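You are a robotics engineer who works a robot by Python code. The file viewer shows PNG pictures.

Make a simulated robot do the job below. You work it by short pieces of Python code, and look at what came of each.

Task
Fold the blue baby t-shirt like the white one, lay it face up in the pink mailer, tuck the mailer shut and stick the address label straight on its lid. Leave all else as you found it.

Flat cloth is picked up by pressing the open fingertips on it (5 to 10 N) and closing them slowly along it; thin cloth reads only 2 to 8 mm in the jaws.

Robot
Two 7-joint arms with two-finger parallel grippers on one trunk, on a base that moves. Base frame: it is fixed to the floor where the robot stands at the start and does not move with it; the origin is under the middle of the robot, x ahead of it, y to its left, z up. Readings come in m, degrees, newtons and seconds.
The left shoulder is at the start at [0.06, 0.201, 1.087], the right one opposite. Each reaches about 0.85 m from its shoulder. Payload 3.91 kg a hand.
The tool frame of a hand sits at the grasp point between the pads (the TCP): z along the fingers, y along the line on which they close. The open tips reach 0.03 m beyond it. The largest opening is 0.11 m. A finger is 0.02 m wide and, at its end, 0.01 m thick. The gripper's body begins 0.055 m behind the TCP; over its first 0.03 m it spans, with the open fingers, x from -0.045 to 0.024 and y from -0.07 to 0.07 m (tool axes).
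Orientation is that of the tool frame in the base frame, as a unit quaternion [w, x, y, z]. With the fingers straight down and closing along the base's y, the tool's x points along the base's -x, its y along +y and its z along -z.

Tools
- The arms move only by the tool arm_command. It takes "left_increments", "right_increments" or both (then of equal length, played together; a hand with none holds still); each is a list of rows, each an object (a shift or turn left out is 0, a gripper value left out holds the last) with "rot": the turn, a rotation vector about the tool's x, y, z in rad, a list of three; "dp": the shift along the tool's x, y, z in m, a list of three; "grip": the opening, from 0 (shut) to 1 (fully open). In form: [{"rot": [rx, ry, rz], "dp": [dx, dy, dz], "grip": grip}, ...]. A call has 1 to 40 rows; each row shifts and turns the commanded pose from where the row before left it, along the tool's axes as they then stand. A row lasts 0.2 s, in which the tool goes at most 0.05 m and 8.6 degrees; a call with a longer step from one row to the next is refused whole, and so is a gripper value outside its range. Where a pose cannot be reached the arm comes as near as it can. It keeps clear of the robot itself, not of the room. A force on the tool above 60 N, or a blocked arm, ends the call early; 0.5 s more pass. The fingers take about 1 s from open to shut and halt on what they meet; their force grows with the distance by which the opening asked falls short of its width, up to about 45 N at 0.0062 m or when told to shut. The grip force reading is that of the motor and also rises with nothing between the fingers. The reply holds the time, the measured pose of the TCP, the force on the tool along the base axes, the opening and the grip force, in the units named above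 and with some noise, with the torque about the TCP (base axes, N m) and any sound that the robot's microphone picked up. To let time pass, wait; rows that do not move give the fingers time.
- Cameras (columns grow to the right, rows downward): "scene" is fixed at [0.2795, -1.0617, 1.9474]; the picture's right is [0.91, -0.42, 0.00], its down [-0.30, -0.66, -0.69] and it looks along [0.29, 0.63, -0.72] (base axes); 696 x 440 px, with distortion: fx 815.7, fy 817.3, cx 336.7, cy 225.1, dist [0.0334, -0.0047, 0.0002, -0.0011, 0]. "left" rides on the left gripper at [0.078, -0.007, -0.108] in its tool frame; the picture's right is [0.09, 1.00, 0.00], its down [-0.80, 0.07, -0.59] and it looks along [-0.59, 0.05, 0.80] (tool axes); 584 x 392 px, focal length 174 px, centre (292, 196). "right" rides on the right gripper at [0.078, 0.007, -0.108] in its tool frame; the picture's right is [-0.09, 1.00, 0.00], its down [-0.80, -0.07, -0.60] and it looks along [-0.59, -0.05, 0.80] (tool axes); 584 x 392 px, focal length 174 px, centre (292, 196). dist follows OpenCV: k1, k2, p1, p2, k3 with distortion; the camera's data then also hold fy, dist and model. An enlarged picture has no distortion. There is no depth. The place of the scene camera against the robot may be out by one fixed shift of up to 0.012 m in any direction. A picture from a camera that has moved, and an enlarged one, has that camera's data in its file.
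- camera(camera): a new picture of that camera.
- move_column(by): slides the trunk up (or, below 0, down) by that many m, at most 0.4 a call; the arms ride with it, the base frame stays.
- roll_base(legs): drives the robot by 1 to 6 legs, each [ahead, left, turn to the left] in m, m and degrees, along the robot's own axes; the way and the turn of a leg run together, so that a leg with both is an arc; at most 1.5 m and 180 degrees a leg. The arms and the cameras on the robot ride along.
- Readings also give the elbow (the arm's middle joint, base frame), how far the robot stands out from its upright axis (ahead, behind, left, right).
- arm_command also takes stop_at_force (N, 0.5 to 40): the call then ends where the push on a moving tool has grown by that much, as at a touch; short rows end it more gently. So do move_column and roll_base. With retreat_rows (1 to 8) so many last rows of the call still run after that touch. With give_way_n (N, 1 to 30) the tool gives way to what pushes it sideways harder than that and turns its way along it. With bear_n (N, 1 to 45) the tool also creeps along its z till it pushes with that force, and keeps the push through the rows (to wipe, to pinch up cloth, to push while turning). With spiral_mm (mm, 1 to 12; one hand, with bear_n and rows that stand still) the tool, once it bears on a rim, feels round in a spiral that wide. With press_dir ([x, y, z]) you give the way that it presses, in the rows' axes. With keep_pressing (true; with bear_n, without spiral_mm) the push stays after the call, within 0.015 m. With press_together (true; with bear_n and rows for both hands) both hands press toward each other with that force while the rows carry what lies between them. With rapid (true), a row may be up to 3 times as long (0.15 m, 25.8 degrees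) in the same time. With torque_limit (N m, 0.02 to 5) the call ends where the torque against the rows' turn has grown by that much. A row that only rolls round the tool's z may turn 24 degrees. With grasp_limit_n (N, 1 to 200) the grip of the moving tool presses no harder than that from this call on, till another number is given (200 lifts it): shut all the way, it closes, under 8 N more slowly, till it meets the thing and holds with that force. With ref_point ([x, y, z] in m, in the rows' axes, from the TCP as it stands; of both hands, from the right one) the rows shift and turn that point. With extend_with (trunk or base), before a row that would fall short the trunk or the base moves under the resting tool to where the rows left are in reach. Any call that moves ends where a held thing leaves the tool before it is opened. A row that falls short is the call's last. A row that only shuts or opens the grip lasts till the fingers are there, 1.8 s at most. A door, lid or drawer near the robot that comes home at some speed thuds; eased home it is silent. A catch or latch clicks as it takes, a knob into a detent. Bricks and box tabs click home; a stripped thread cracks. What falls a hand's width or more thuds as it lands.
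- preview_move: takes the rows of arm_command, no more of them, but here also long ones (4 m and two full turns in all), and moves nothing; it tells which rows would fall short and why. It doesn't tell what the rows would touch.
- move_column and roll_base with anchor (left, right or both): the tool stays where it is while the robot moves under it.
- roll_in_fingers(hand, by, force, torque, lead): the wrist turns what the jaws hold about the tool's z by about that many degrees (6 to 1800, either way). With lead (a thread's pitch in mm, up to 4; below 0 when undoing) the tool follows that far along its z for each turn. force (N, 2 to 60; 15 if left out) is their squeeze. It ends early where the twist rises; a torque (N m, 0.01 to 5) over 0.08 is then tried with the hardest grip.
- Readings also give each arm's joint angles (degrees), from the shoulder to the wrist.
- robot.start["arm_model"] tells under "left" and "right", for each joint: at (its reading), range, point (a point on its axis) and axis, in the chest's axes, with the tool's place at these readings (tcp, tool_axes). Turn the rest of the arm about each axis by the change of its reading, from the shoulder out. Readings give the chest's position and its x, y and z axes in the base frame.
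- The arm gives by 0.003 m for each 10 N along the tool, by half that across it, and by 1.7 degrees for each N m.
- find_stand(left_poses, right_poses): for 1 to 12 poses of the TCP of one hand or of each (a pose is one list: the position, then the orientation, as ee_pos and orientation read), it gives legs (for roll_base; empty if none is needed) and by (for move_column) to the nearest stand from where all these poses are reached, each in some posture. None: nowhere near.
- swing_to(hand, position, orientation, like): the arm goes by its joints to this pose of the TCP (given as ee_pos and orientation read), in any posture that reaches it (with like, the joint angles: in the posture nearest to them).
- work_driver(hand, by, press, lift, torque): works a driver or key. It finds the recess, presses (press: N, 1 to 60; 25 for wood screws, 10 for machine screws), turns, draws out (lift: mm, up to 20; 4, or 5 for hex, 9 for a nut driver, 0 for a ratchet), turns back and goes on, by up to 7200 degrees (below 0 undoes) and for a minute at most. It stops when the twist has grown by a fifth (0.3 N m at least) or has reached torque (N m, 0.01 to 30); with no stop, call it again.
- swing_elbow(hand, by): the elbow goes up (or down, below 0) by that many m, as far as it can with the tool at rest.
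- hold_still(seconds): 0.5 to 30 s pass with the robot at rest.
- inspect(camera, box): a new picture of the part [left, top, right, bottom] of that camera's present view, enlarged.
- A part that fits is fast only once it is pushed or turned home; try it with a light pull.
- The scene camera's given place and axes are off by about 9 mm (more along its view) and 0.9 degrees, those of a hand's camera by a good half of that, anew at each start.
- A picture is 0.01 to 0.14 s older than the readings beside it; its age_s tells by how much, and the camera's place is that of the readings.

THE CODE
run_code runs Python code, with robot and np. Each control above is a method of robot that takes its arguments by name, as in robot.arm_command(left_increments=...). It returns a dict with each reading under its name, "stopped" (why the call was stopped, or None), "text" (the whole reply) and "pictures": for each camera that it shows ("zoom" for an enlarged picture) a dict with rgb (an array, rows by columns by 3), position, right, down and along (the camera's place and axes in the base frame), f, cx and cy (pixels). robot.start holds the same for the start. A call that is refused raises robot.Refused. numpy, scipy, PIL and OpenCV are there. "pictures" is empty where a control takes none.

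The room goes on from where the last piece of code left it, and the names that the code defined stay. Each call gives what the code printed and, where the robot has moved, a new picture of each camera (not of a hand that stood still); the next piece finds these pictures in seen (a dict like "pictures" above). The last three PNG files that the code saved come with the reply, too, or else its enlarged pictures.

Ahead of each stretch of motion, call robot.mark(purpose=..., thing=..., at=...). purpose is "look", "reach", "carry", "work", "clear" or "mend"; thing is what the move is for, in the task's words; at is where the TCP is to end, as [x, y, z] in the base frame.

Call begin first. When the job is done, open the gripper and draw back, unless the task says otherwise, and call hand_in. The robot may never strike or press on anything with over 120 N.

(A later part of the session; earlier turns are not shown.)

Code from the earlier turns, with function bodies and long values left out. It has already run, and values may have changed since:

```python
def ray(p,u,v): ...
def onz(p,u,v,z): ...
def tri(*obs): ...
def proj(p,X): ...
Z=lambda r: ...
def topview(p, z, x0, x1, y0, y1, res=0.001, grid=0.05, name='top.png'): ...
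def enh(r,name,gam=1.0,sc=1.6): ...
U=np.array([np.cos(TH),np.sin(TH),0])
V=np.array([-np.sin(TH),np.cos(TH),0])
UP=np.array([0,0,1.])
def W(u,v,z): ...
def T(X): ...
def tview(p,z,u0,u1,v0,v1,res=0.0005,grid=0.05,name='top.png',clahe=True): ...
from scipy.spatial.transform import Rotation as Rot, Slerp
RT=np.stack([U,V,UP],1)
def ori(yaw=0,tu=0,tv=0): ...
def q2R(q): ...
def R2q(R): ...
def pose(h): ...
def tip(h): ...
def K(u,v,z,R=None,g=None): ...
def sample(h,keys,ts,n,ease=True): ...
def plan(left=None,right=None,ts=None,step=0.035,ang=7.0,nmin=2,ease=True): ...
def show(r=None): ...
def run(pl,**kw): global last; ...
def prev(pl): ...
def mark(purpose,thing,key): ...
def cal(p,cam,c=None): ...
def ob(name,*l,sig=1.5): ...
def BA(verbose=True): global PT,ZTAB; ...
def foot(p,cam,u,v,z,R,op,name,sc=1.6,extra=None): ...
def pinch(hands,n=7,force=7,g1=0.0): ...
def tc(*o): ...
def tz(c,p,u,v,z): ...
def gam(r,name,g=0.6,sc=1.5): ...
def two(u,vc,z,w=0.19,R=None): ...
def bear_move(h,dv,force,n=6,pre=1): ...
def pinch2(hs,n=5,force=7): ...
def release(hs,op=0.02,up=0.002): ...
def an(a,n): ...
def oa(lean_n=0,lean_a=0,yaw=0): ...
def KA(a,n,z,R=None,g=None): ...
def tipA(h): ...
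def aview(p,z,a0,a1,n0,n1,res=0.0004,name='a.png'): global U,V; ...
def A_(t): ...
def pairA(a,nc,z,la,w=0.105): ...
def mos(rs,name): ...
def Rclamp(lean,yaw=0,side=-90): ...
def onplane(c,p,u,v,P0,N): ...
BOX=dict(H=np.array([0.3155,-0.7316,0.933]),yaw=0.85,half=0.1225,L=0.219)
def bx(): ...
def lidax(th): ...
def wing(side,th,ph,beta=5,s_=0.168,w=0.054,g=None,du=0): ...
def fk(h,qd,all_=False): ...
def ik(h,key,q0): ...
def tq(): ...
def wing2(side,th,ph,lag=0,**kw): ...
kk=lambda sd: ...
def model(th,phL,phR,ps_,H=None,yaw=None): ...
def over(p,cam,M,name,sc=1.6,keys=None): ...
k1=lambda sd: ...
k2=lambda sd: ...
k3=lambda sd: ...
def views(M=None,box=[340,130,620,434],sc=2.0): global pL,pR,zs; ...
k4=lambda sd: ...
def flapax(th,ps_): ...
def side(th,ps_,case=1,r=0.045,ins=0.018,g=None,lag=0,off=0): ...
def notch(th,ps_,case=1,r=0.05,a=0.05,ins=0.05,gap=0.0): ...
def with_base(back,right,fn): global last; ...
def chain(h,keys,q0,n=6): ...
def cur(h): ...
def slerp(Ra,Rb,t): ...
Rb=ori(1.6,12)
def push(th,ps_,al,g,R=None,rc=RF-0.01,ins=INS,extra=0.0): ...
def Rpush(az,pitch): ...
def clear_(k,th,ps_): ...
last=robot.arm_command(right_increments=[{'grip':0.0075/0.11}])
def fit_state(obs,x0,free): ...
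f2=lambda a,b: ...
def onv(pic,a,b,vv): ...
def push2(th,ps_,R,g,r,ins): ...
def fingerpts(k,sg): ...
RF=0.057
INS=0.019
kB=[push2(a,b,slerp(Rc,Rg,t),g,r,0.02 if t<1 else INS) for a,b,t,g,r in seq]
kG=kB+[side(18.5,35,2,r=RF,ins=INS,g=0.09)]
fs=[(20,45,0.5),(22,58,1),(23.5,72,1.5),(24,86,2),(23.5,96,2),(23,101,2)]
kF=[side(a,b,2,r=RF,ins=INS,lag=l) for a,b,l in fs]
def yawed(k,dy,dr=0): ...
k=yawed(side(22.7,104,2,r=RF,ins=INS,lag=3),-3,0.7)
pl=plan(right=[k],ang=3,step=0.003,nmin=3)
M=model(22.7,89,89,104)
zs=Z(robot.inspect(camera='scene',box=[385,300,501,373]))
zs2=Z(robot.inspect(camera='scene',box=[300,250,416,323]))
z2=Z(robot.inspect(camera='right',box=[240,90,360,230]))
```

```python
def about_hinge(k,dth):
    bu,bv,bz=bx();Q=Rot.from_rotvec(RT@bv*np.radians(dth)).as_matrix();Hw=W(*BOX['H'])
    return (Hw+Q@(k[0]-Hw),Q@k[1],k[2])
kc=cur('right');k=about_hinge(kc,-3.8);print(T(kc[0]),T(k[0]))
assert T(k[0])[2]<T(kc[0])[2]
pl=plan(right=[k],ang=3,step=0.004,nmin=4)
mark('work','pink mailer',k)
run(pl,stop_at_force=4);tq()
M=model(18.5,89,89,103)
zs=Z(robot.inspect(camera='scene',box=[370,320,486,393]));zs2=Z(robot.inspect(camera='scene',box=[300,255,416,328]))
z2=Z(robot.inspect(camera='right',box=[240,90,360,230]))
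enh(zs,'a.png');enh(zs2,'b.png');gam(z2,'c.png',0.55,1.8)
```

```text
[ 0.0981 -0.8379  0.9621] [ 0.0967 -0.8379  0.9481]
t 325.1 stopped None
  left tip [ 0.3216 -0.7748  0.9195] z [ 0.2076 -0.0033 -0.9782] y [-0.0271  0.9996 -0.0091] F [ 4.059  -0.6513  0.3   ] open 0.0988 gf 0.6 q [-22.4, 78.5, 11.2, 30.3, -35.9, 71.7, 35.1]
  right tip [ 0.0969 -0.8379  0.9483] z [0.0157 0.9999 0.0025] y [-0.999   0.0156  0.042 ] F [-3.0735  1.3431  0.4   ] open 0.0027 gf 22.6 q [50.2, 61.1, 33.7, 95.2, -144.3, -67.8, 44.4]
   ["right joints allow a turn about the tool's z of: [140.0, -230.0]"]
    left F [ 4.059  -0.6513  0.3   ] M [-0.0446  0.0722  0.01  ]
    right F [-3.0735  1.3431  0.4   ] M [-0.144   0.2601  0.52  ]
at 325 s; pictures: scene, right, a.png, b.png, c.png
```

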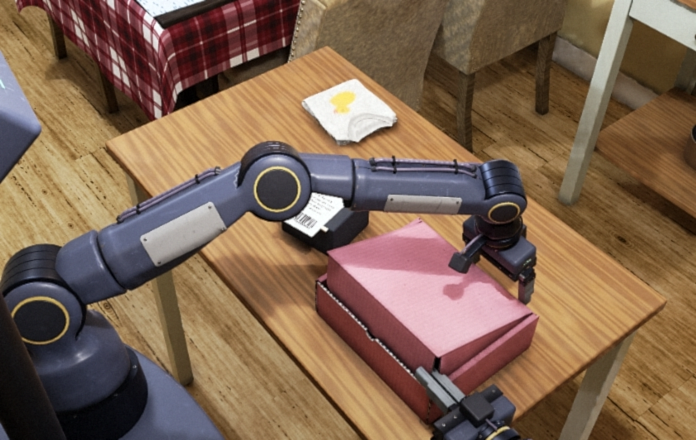

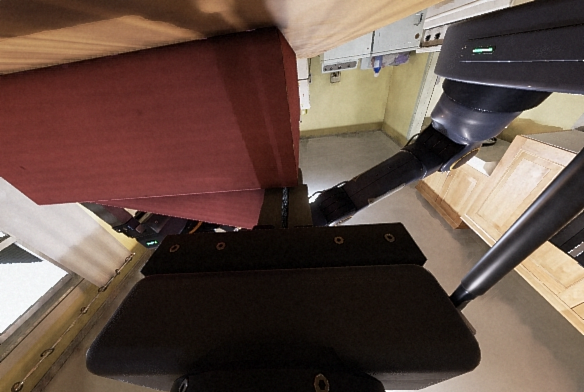

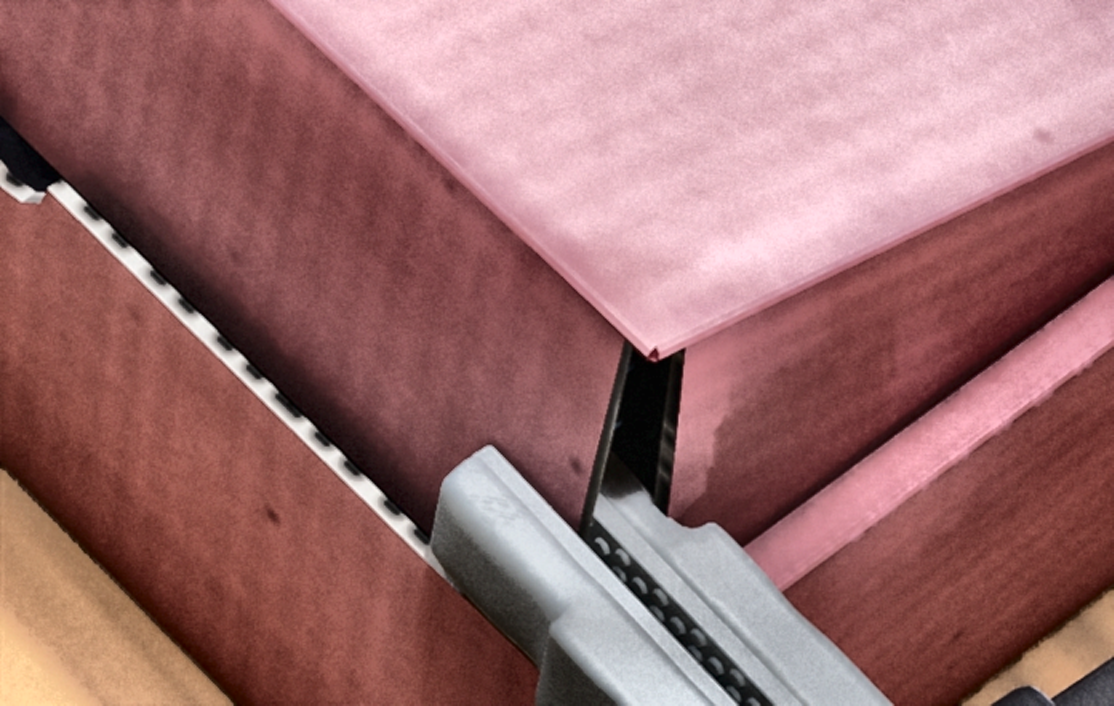

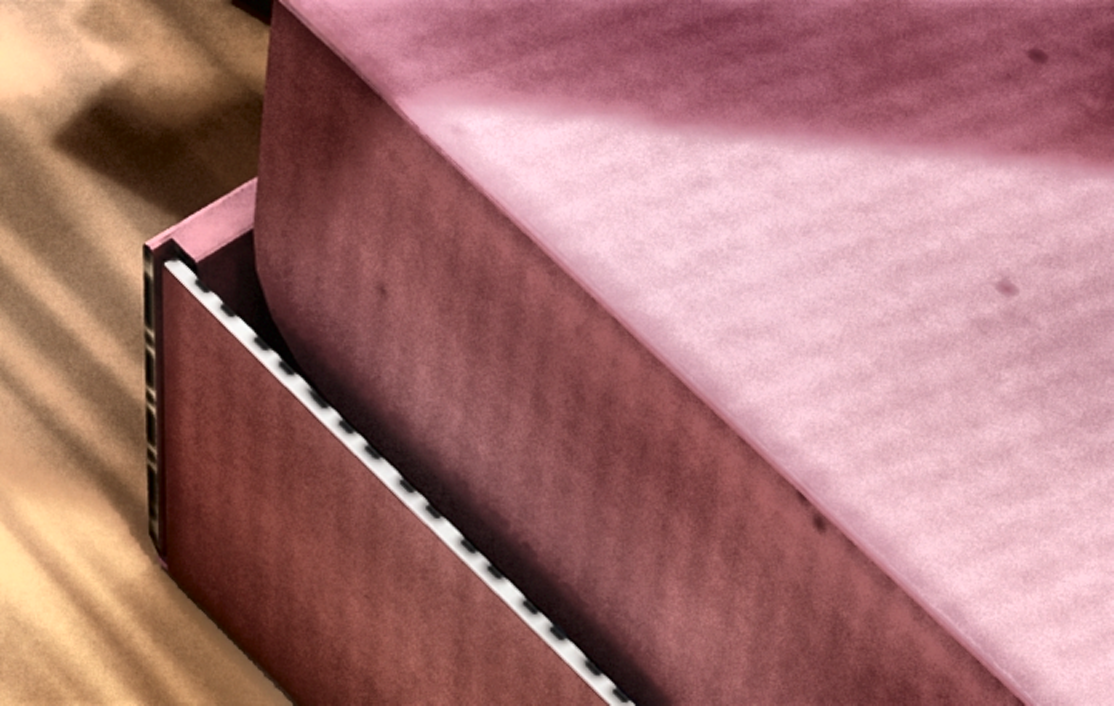

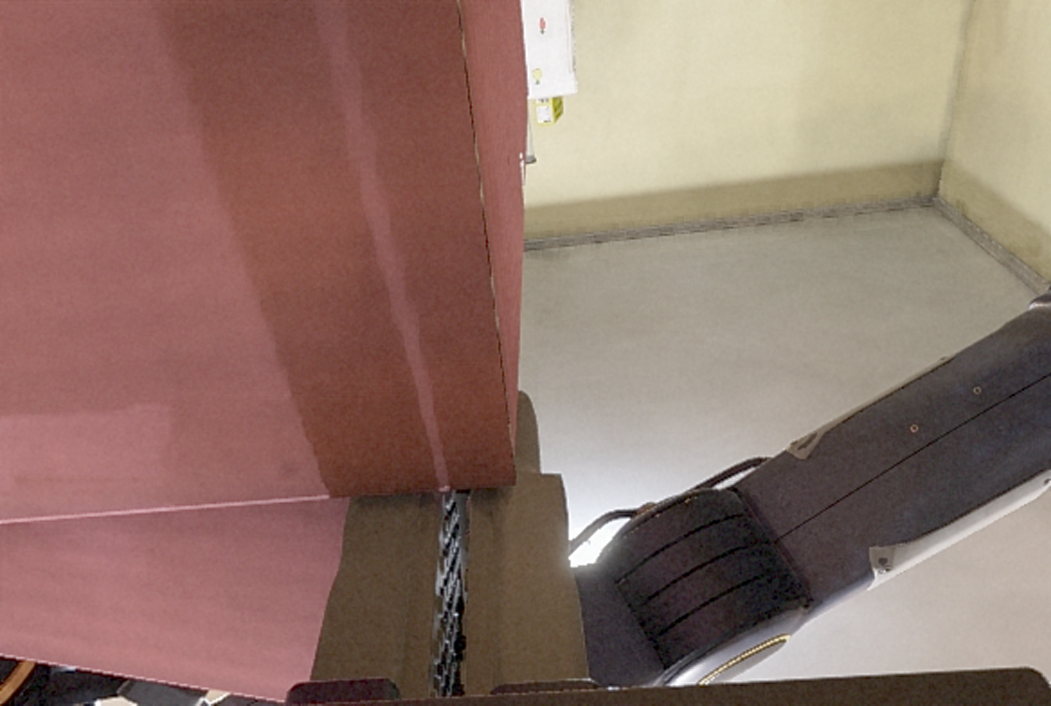

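```python
Rv=ori(1.0,0)
uc=0.306-0.2*np.cos(np.radians(18.7));zc=0.9353+0.2*np.sin(np.radians(18.7))+0.0017;print(uc,zc)
ksA=[K(0.326,-0.773,0.95,Rb),K(0.28,-0.76,1.0,ori(1.3,9)),K(0.18,-0.742,1.027,ori(1,3)),K(uc+0.011,-0.737,zc+0.008,Rv)]
pl=plan(left=ksA,ang=6,step=0.03)
x=prev(pl)
if 'every row' in x['text']:
    mark('reach','pink mailer',K(uc+0.01,-0.737,zc,Rv))
    run(pl)
    pl=plan(left=[K(uc+0.009,-0.737,zc-0.005,Rv)],step=0.003,ease=False)
    run(pl,stop_at_force=3);tq()
    views(model(18.5,89,89,102),sc=1.6)
```

```text
0.1165579444507942 1.0011225981171352
12 rows: every row is in reach
t 328.4 stopped None
  left tip [ 0.1266 -0.7364  1.0098] z [-0.0042 -0.0016 -1.    ] y [-0.0166  0.9999 -0.0015] F [ 0.7785 -0.184  -0.2   ] open 0.0988 gf 0.1 q [-22.3, 45.2, 15.7, 78.7, -28.8, 71.9, 47.8]
  right tip [ 0.0983 -0.8383  0.9484] z [0.0269 0.9996 0.0092] y [-0.9988  0.0265  0.0403] F [-0.1079  0.8476  2.7   ] open 0.0022 gf 17.4 q [50.4, 61.3, 33.7, 95.3, -143.8, -67.6, 44.0]
   ["left joints allow a turn about the tool's z of: [240.0, -180.0]"]
t 329.9 stopped stopped in row 5 (left hand): the force on the tool changed by as much as was asked; the commanded pose now lies on the row's line, as far along as the tool got
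  left tip [ 0.1264 -0.7364  1.0017] z [-0.006   0.0006 -1.    ] y [-0.0166  0.9999  0.0007] F [ 1.0988 -0.568   0.8   ] open 0.0987 gf 0.0 q [-21.3, 45.9, 16.9, 79.4, -30.1, 71.2, 48.7]
  right tip [ 0.0983 -0.8384  0.9484] z [0.0249 0.9997 0.0076] y [-0.9987  0.0245  0.0444] F [-0.6458  1.1802  0.5   ] open 0.0022 gf 17.2 q [50.4, 61.3, 33.6, 95.2, -143.8, -67.7, 44.2]
   ["left joints allow a turn about the tool's z of: [240.0, -180.0]", "stopped in row 5 (left hand): the force on the tool changed by as much as was asked; the commanded pose now lies on the row's line, as far along as the tool got"]
    left F [ 1.0988 -0.568   0.8   ] M [ 0.0625  0.0469 -0.04  ]
    right F [-0.6458  1.1802  0.5   ] M [-0.0016  0.1237  0.04  ]
at 330 s; pictures: scene, right, left, a.png, b.png, c.png
```

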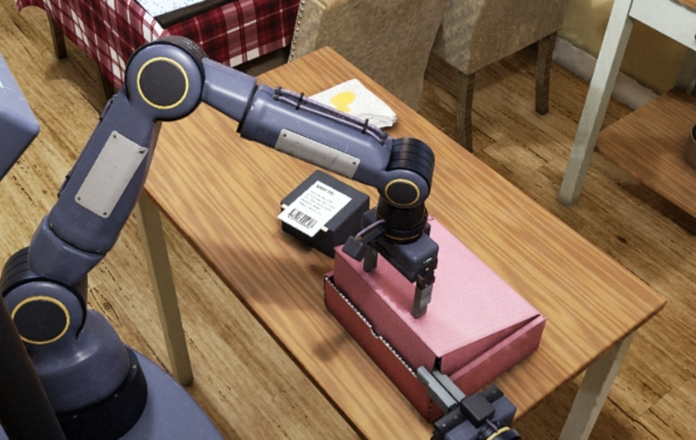

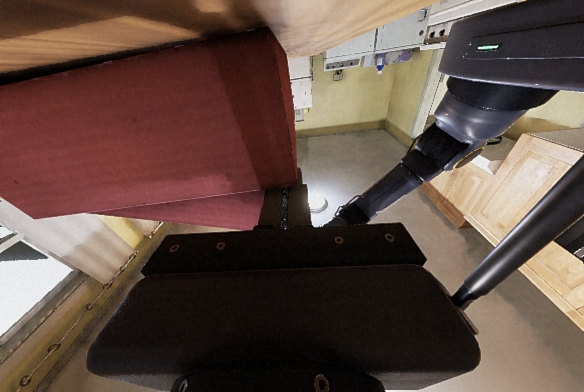

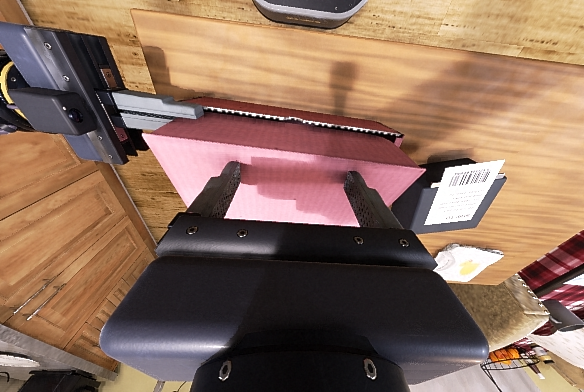

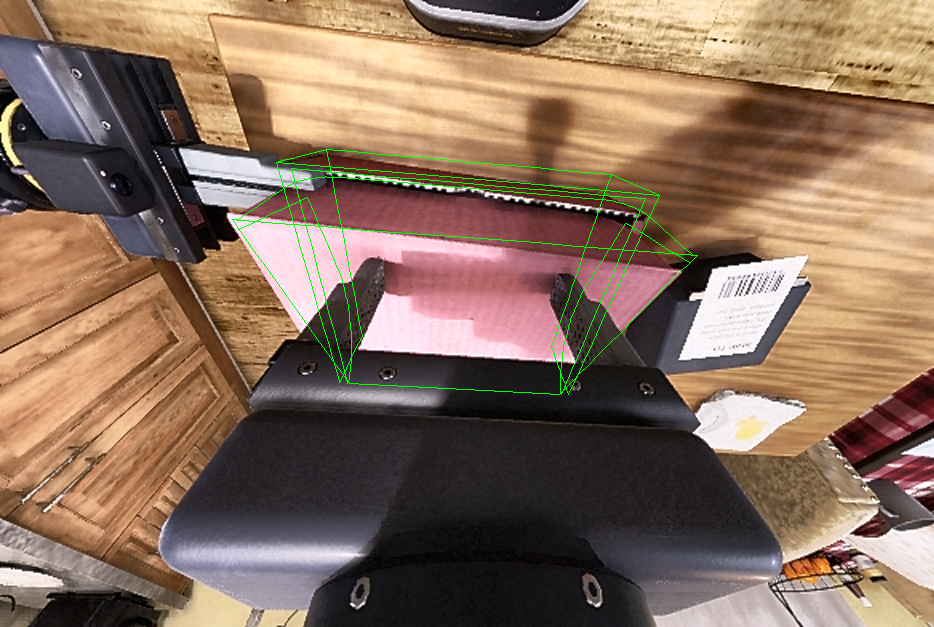

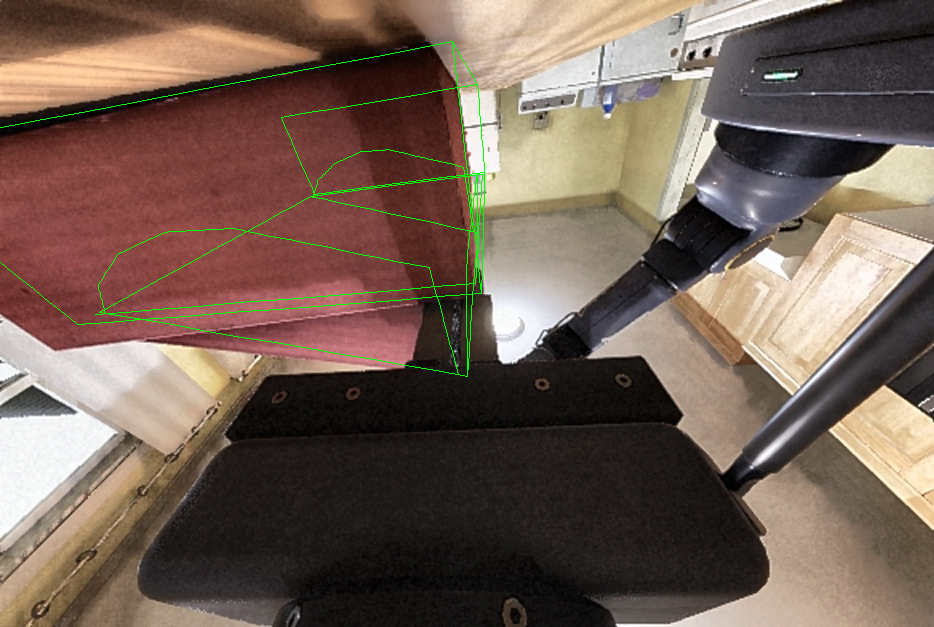

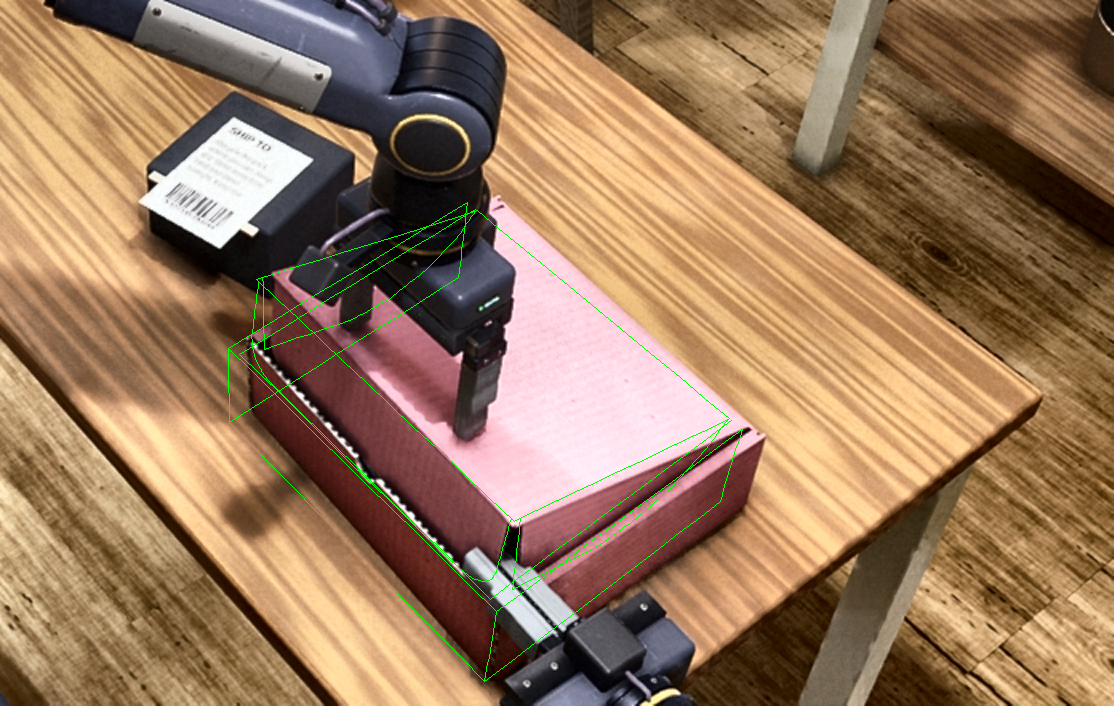

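```python
z1=Z(robot.inspect(camera='left',box=[190,60,420,214]));gam(z1,'a.png',0.7,2.2)
zs2=Z(robot.inspect(camera='scene',box=[310,260,450,380]));enh(zs2,'b.png',sc=2.0)
```

```text
at 330 s; pictures: a.png, b.png
```

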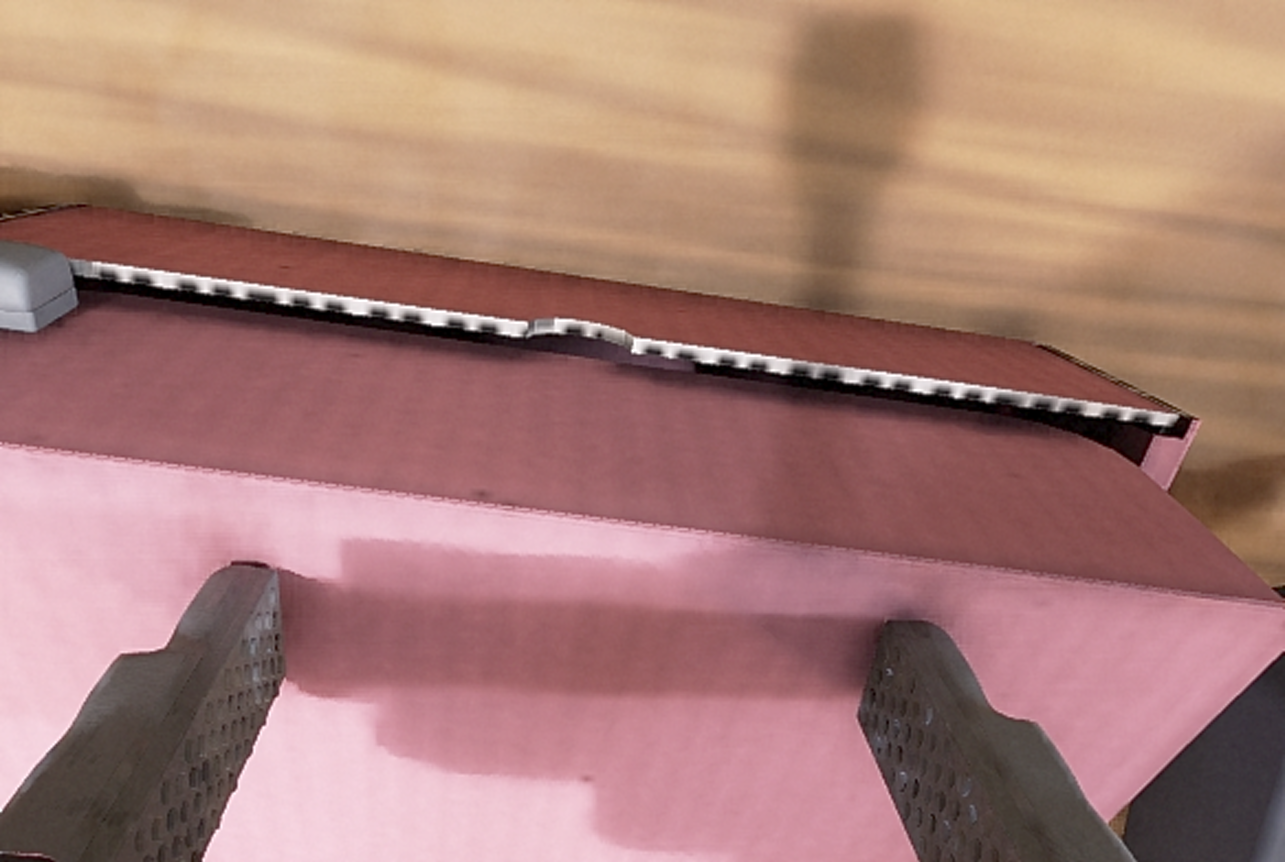

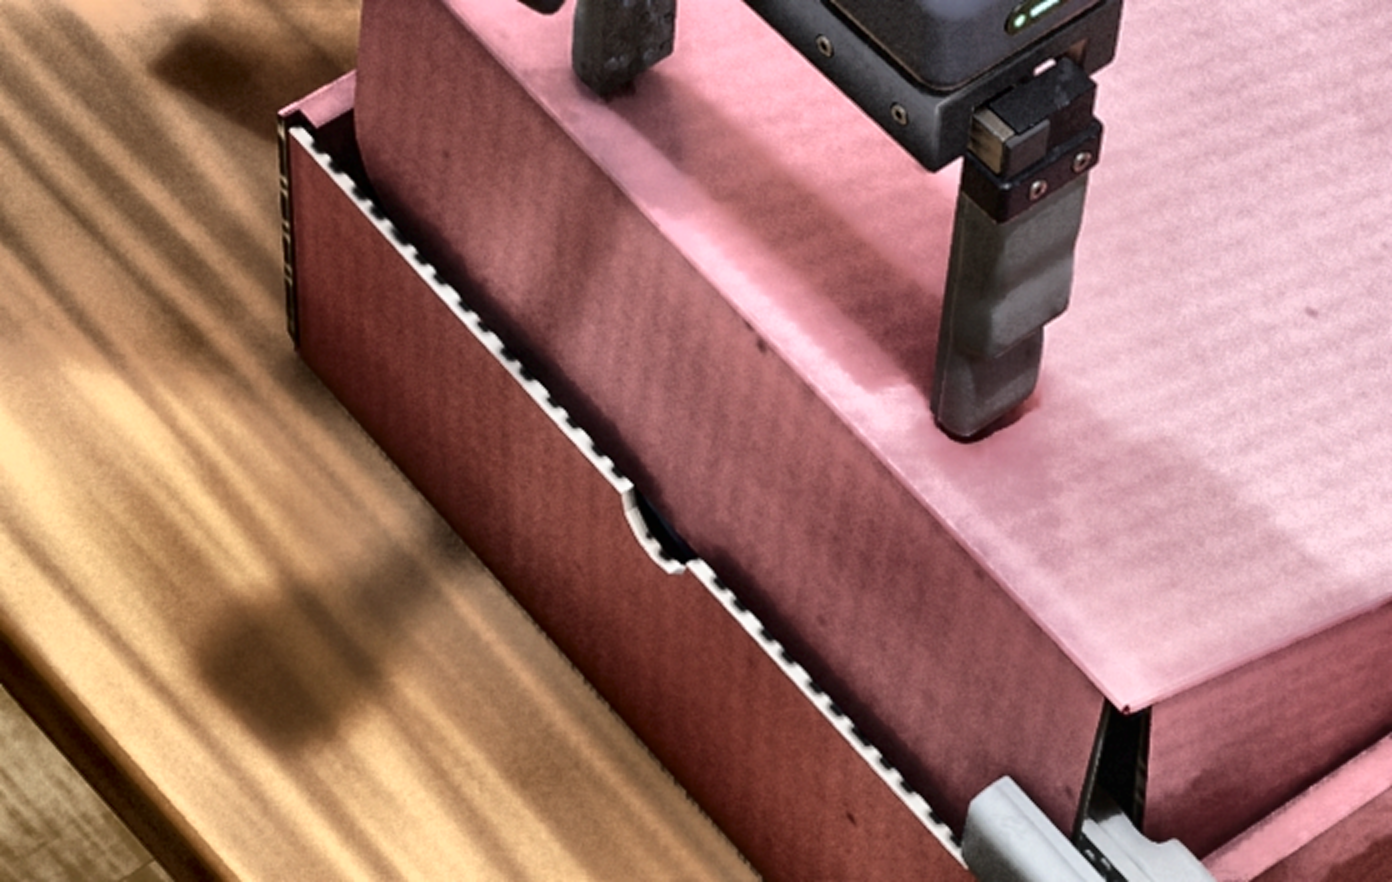

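```python
pl_,Rl_=pose('left');pr_,Rr_=pose('right')
dL=lambda du,dz:{'dp':(Rl_.T@(U*du+UP*dz)).tolist()}
dR=lambda d,**kw:dict(dp=(Rr_.T@(RT@np.array(d,float))).tolist(),**kw)
Lr=[dL(-0.0006,-0.002),dL(-0.0003,-0.001),dL(-0.0003,-0.001),dL(-0.0003,-0.001),{},{},{},{}]
Rr=[{'grip':0.0062/0.11},dR([-0.001,0,0]),dR([-0.001,0,0]),dR([-0.0005,0,0.0005]),dR([0,-0.006,0.001]),dR([0,-0.012,0.001]),dR([0,-0.016,0.001]),dR([0,-0.012,0.002])]
mark('clear','pink mailer',(cur('right')[0]-0.046*V,Rr_,None))
run({'left_increments':Lr,'right_increments':Rr});tq()
z1=Z(robot.inspect(camera='left',box=[130,40,450,254]));gam(z1,'a.png',0.7,2.0)
zs2=Z(robot.inspect(camera='scene',box=[300,200,580,434]));enh(zs2,'b.png',sc=2.0)
```

```text
t 332.1 stopped None
  left tip [ 0.1246 -0.7364  0.9974] z [ 0.0004  0.004  -1.    ] y [-0.0166  0.9999  0.004 ] F [ 1.0581 -1.1749  1.5   ] open 0.0985 gf 0.1 q [-21.4, 45.9, 16.6, 80.3, -30.5, 70.2, 49.1]
  right tip [ 0.0955 -0.8849  0.9542] z [0.0259 0.9997 0.0041] y [-0.9989  0.0257  0.0398] F [-0.2689  0.1663  0.    ] open 0.0064 gf 0.1 q [53.0, 58.6, 31.6, 91.8, -145.1, -75.0, 45.3]
   ["left joints allow a turn about the tool's z of: [240.0, -180.0]", "right joints allow a turn about the tool's z of: [140.0, -230.0]"]
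    left F [ 1.0581 -1.1749  1.5   ] M [ 0.0688  0.1173 -0.01  ]
    right F [-0.2689  0.1663  0.    ] M [-0.0023 -0.0097  0.05  ]
at 332 s; pictures: scene, right, left, a.png, b.png
```

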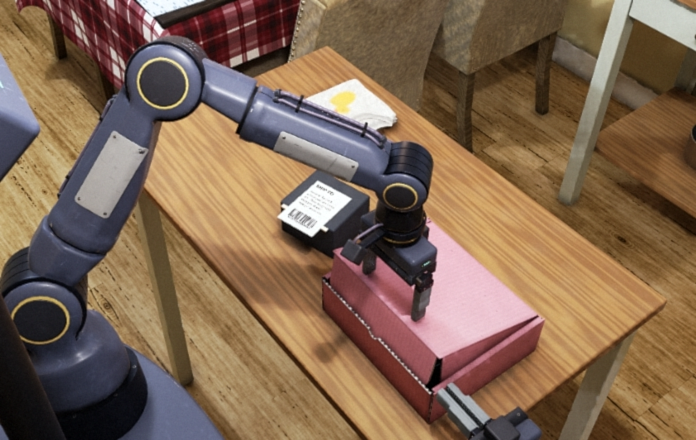

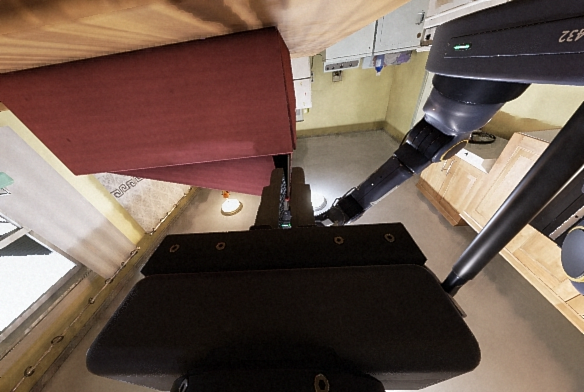

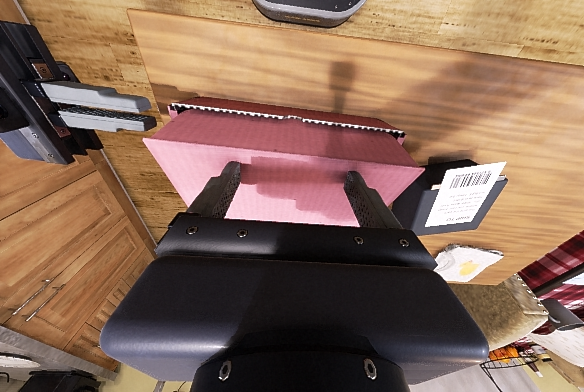

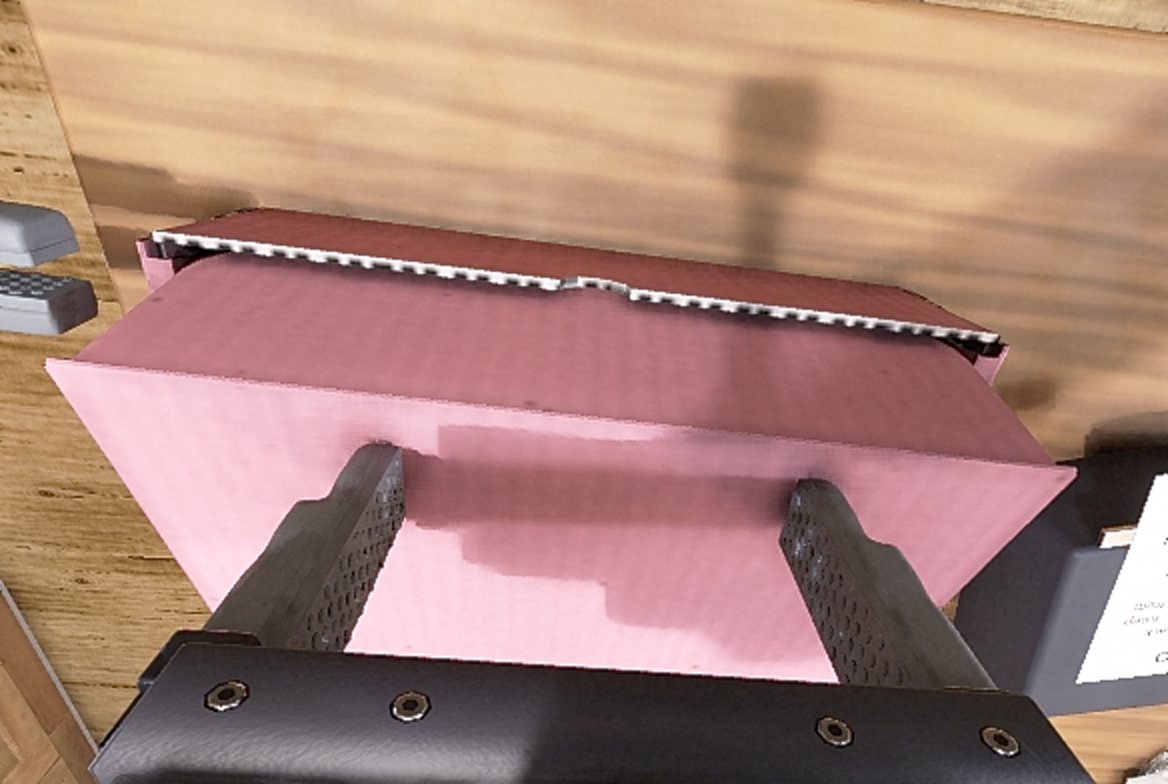

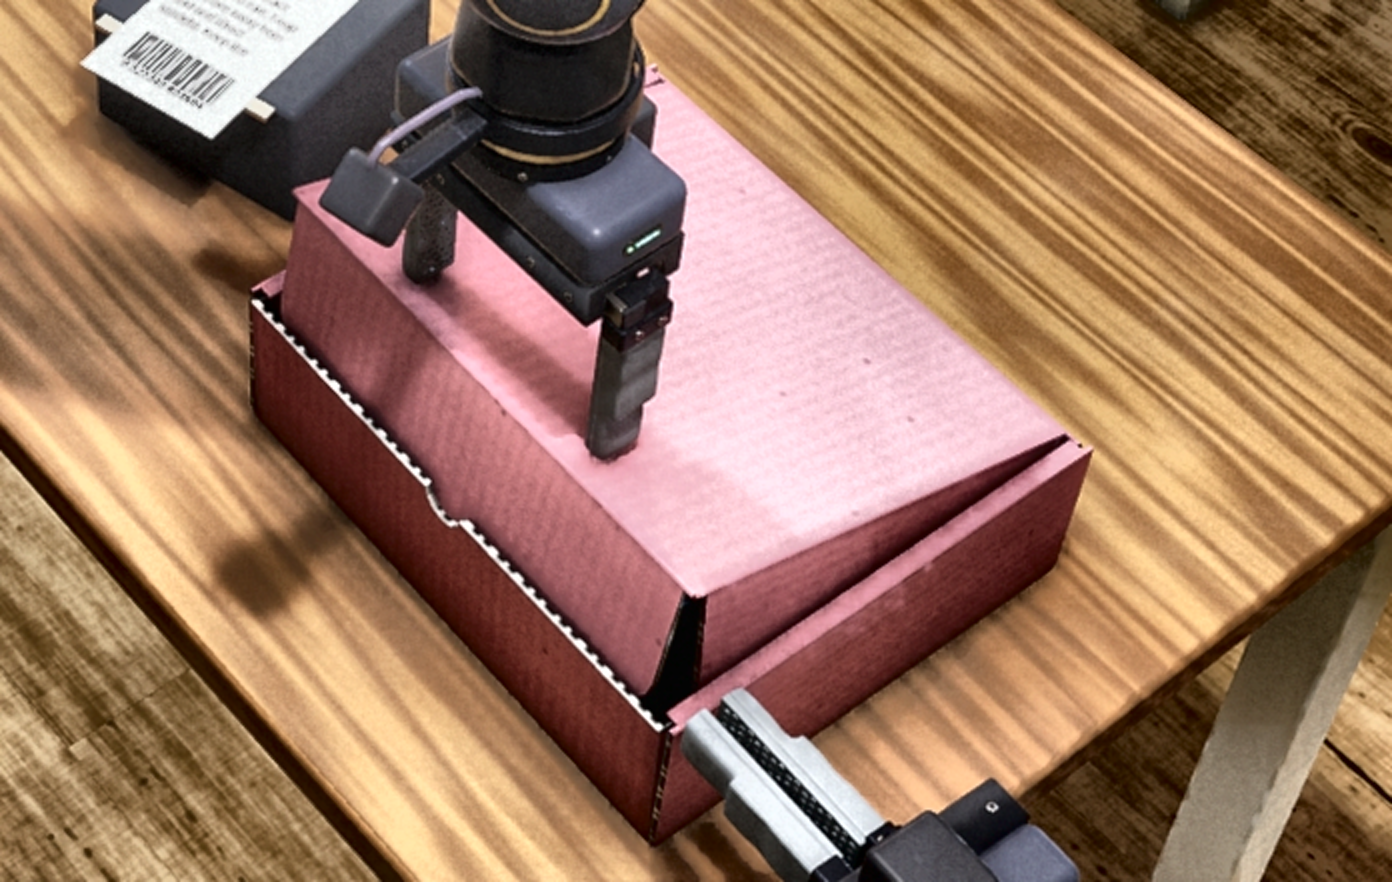

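```python
t0=tip('left');s0=0.207;th0=np.arcsin((t0[2]-0.937)/s0);Rl_=cur('left')[1];Rl_=ori(1.0,0)
ks=[K(t0[0]-s0*(np.cos(a)-np.cos(th0)),t0[1],0.937+s0*np.sin(a),Rl_) for a in np.radians([11,6,2])]
mark('work','pink mailer',K(t0[0]-0.009,t0[1],0.935,Rl_))
run(plan(left=ks,step=0.01),stop_at_force=10);tq()
if not last['stopped']:
    t1=tip('left')
    run(plan(left=[K(t1[0],t1[1],0.929,Rl_)],step=0.0025,ease=False),stop_at_force=7);tq()
z1=Z(robot.inspect(camera='left',box=[100,40,480,294]));gam(z1,'a.png',0.7,2.0)
zs2=Z(robot.inspect(camera='scene',box=[300,200,580,434]));enh(zs2,'b.png',sc=2.0)
```

```text
t 334.7 stopped None
  left tip [ 0.1155 -0.7365  0.9434] z [ 0.  0. -1.] y [-0.0166  0.9999  0.    ] F [ 1.1961 -0.591   1.1   ] open 0.0988 gf 0.3 q [-20.8, 48.9, 14.7, 86.0, -32.3, 61.5, 51.6]
  right tip [ 0.0955 -0.8846  0.9543] z [0.0268 0.9996 0.0052] y [-0.9988  0.0266  0.0407] F [-0.2689  0.1663  0.    ] open 0.0064 gf 0.0 q [53.0, 58.6, 31.6, 91.9, -145.1, -75.0, 45.2]
   ["left joints allow a turn about the tool's z of: [240.0, -180.0]"]
    left F [ 1.1961 -0.591   1.1   ] M [-0.071   0.0476  0.03  ]
    right F [-0.2689  0.1663  0.    ] M [0.   0.   0.05]
t 336.2 stopped None
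  left tip [ 0.1155 -0.7373  0.9318] z [ 0.0018 -0.0022 -1.    ] y [-0.0166  0.9999 -0.0022] F [ 0.2282 -0.7732  6.5   ] open 0.0985 gf 0.0 q [-20.7, 50.0, 14.1, 86.5, -32.8, 59.8, 51.9]
  right tip [ 0.0952 -0.8846  0.9544] z [0.0257 0.9997 0.0039] y [-0.999   0.0255  0.0378] F [-0.2459  0.2637 -0.1   ] open 0.0064 gf 0.0 q [53.0, 58.6, 31.6, 91.8, -145.1, -75.0, 45.3]
   ["left joints allow a turn about the tool's z of: [240.0, -180.0]"]
    left F [ 0.2282 -0.7732  6.5   ] M [0.0069 0.0292 0.02  ]
    right F [-0.2459  0.2637 -0.1   ] M [0.   0.   0.04]
at 336 s; pictures: scene, left, a.png, b.png
```

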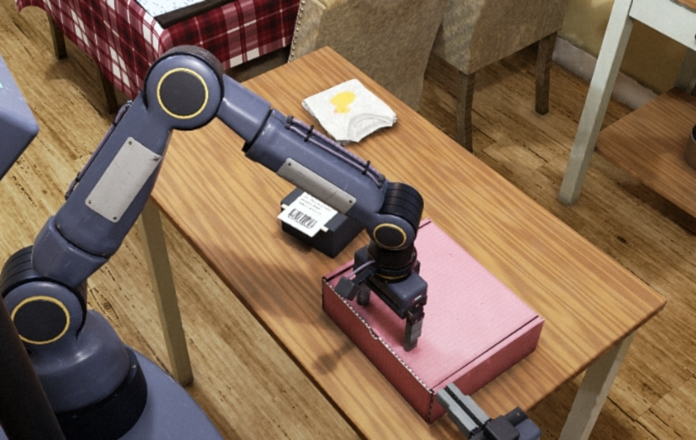

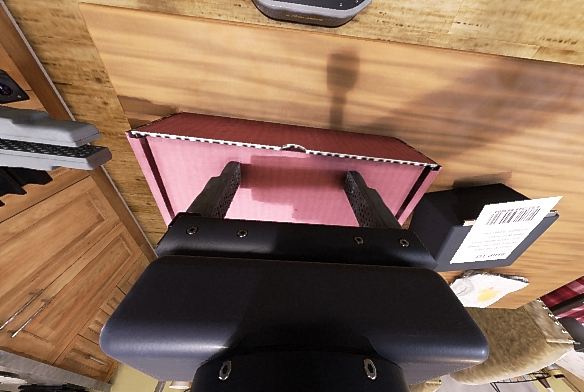

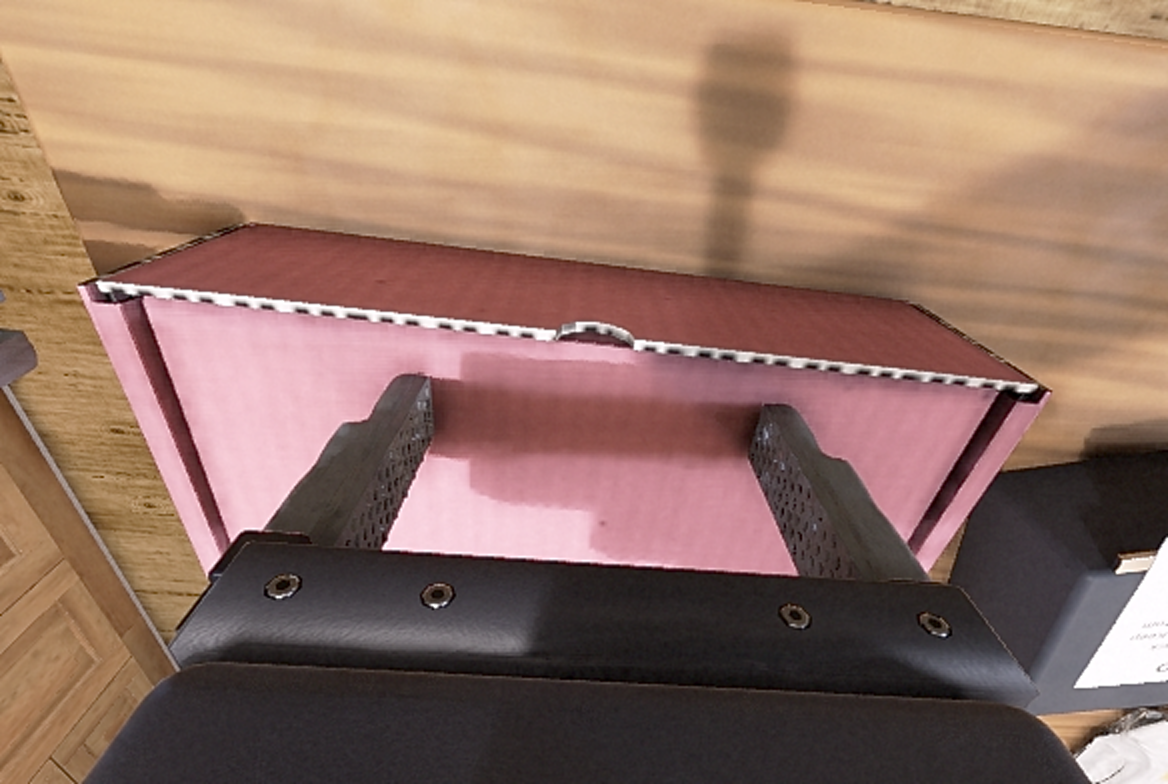

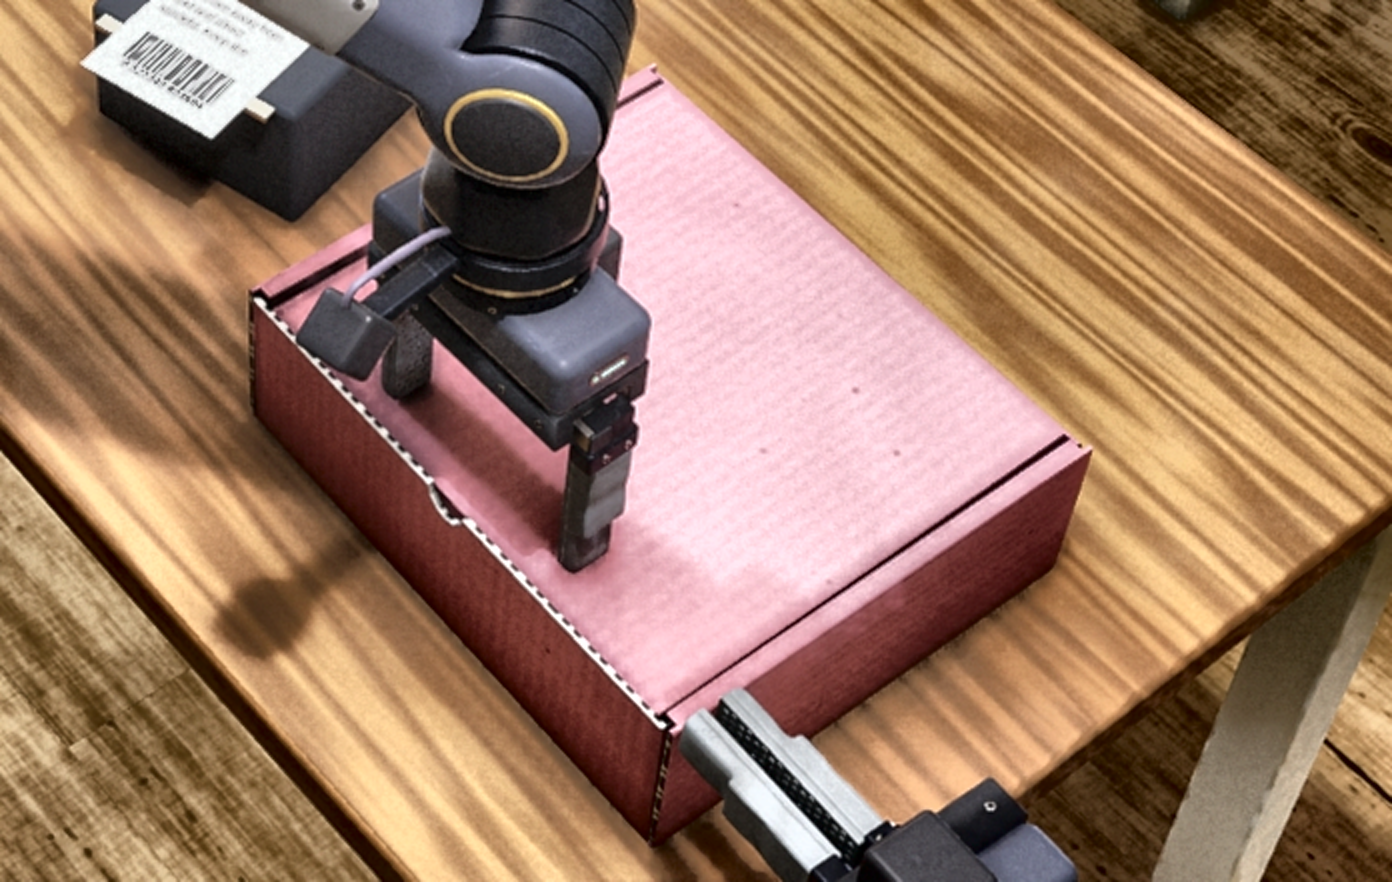

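```python
zl=Z(robot.inspect(camera='left',box=[400,160,584,290]));gam(zl,'a.png',0.8,2.2)
zd=Z(robot.inspect(camera='scene',box=[265,175,381,265]));gam(zd,'b.png',0.7,2.0)
print(zl['rgb'].shape,zd['rgb'].shape)
import glob,os
print(sorted(glob.glob('pics/*'),key=os.path.getmtime)[-40:])
```

```text
(392, 584, 3) (441, 696, 3)
['pics/209_zoom.png', 'pics/140_scene.json', 'pics/026_zoom.png', 'pics/156_scene.json', 'pics/133_right.png', 'pics/355_zoom.png', 'pics/144_right.json', 'pics/171_right.json', 'pics/146_zoom.png', 'pics/005_zoom.json', 'pics/166_right.png', 'pics/015_zoom.png', 'pics/286_right.json', 'pics/061_scene.png', 'pics/445_zoom.json', 'pics/397_left.png', 'pics/001_scene.json', 'pics/259_left.png', 'pics/358_scene.json', 'pics/259_scene.json', 'pics/168_right.png', 'pics/068_zoom.json', 'pics/363_right.json', 'pics/377_zoom.json', 'pics/000_right.json', 'pics/416_right.json', 'pics/398_right.json', 'pics/125_zoom.json', 'pics/313_right.png', 'pics/161_left.json', 'pics/432_zoom.png', 'pics/274_left.png', 'pics/086_zoom.png', 'pics/294_zoom.png', 'pics/363_scene.json', 'pics/331_zoom.png', 'pics/346_zoom.json', 'pics/061_left.png', 'pics/439_right.json', 'pics/123_zoom.png']
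at 336 s; pictures: a.png, b.png
```

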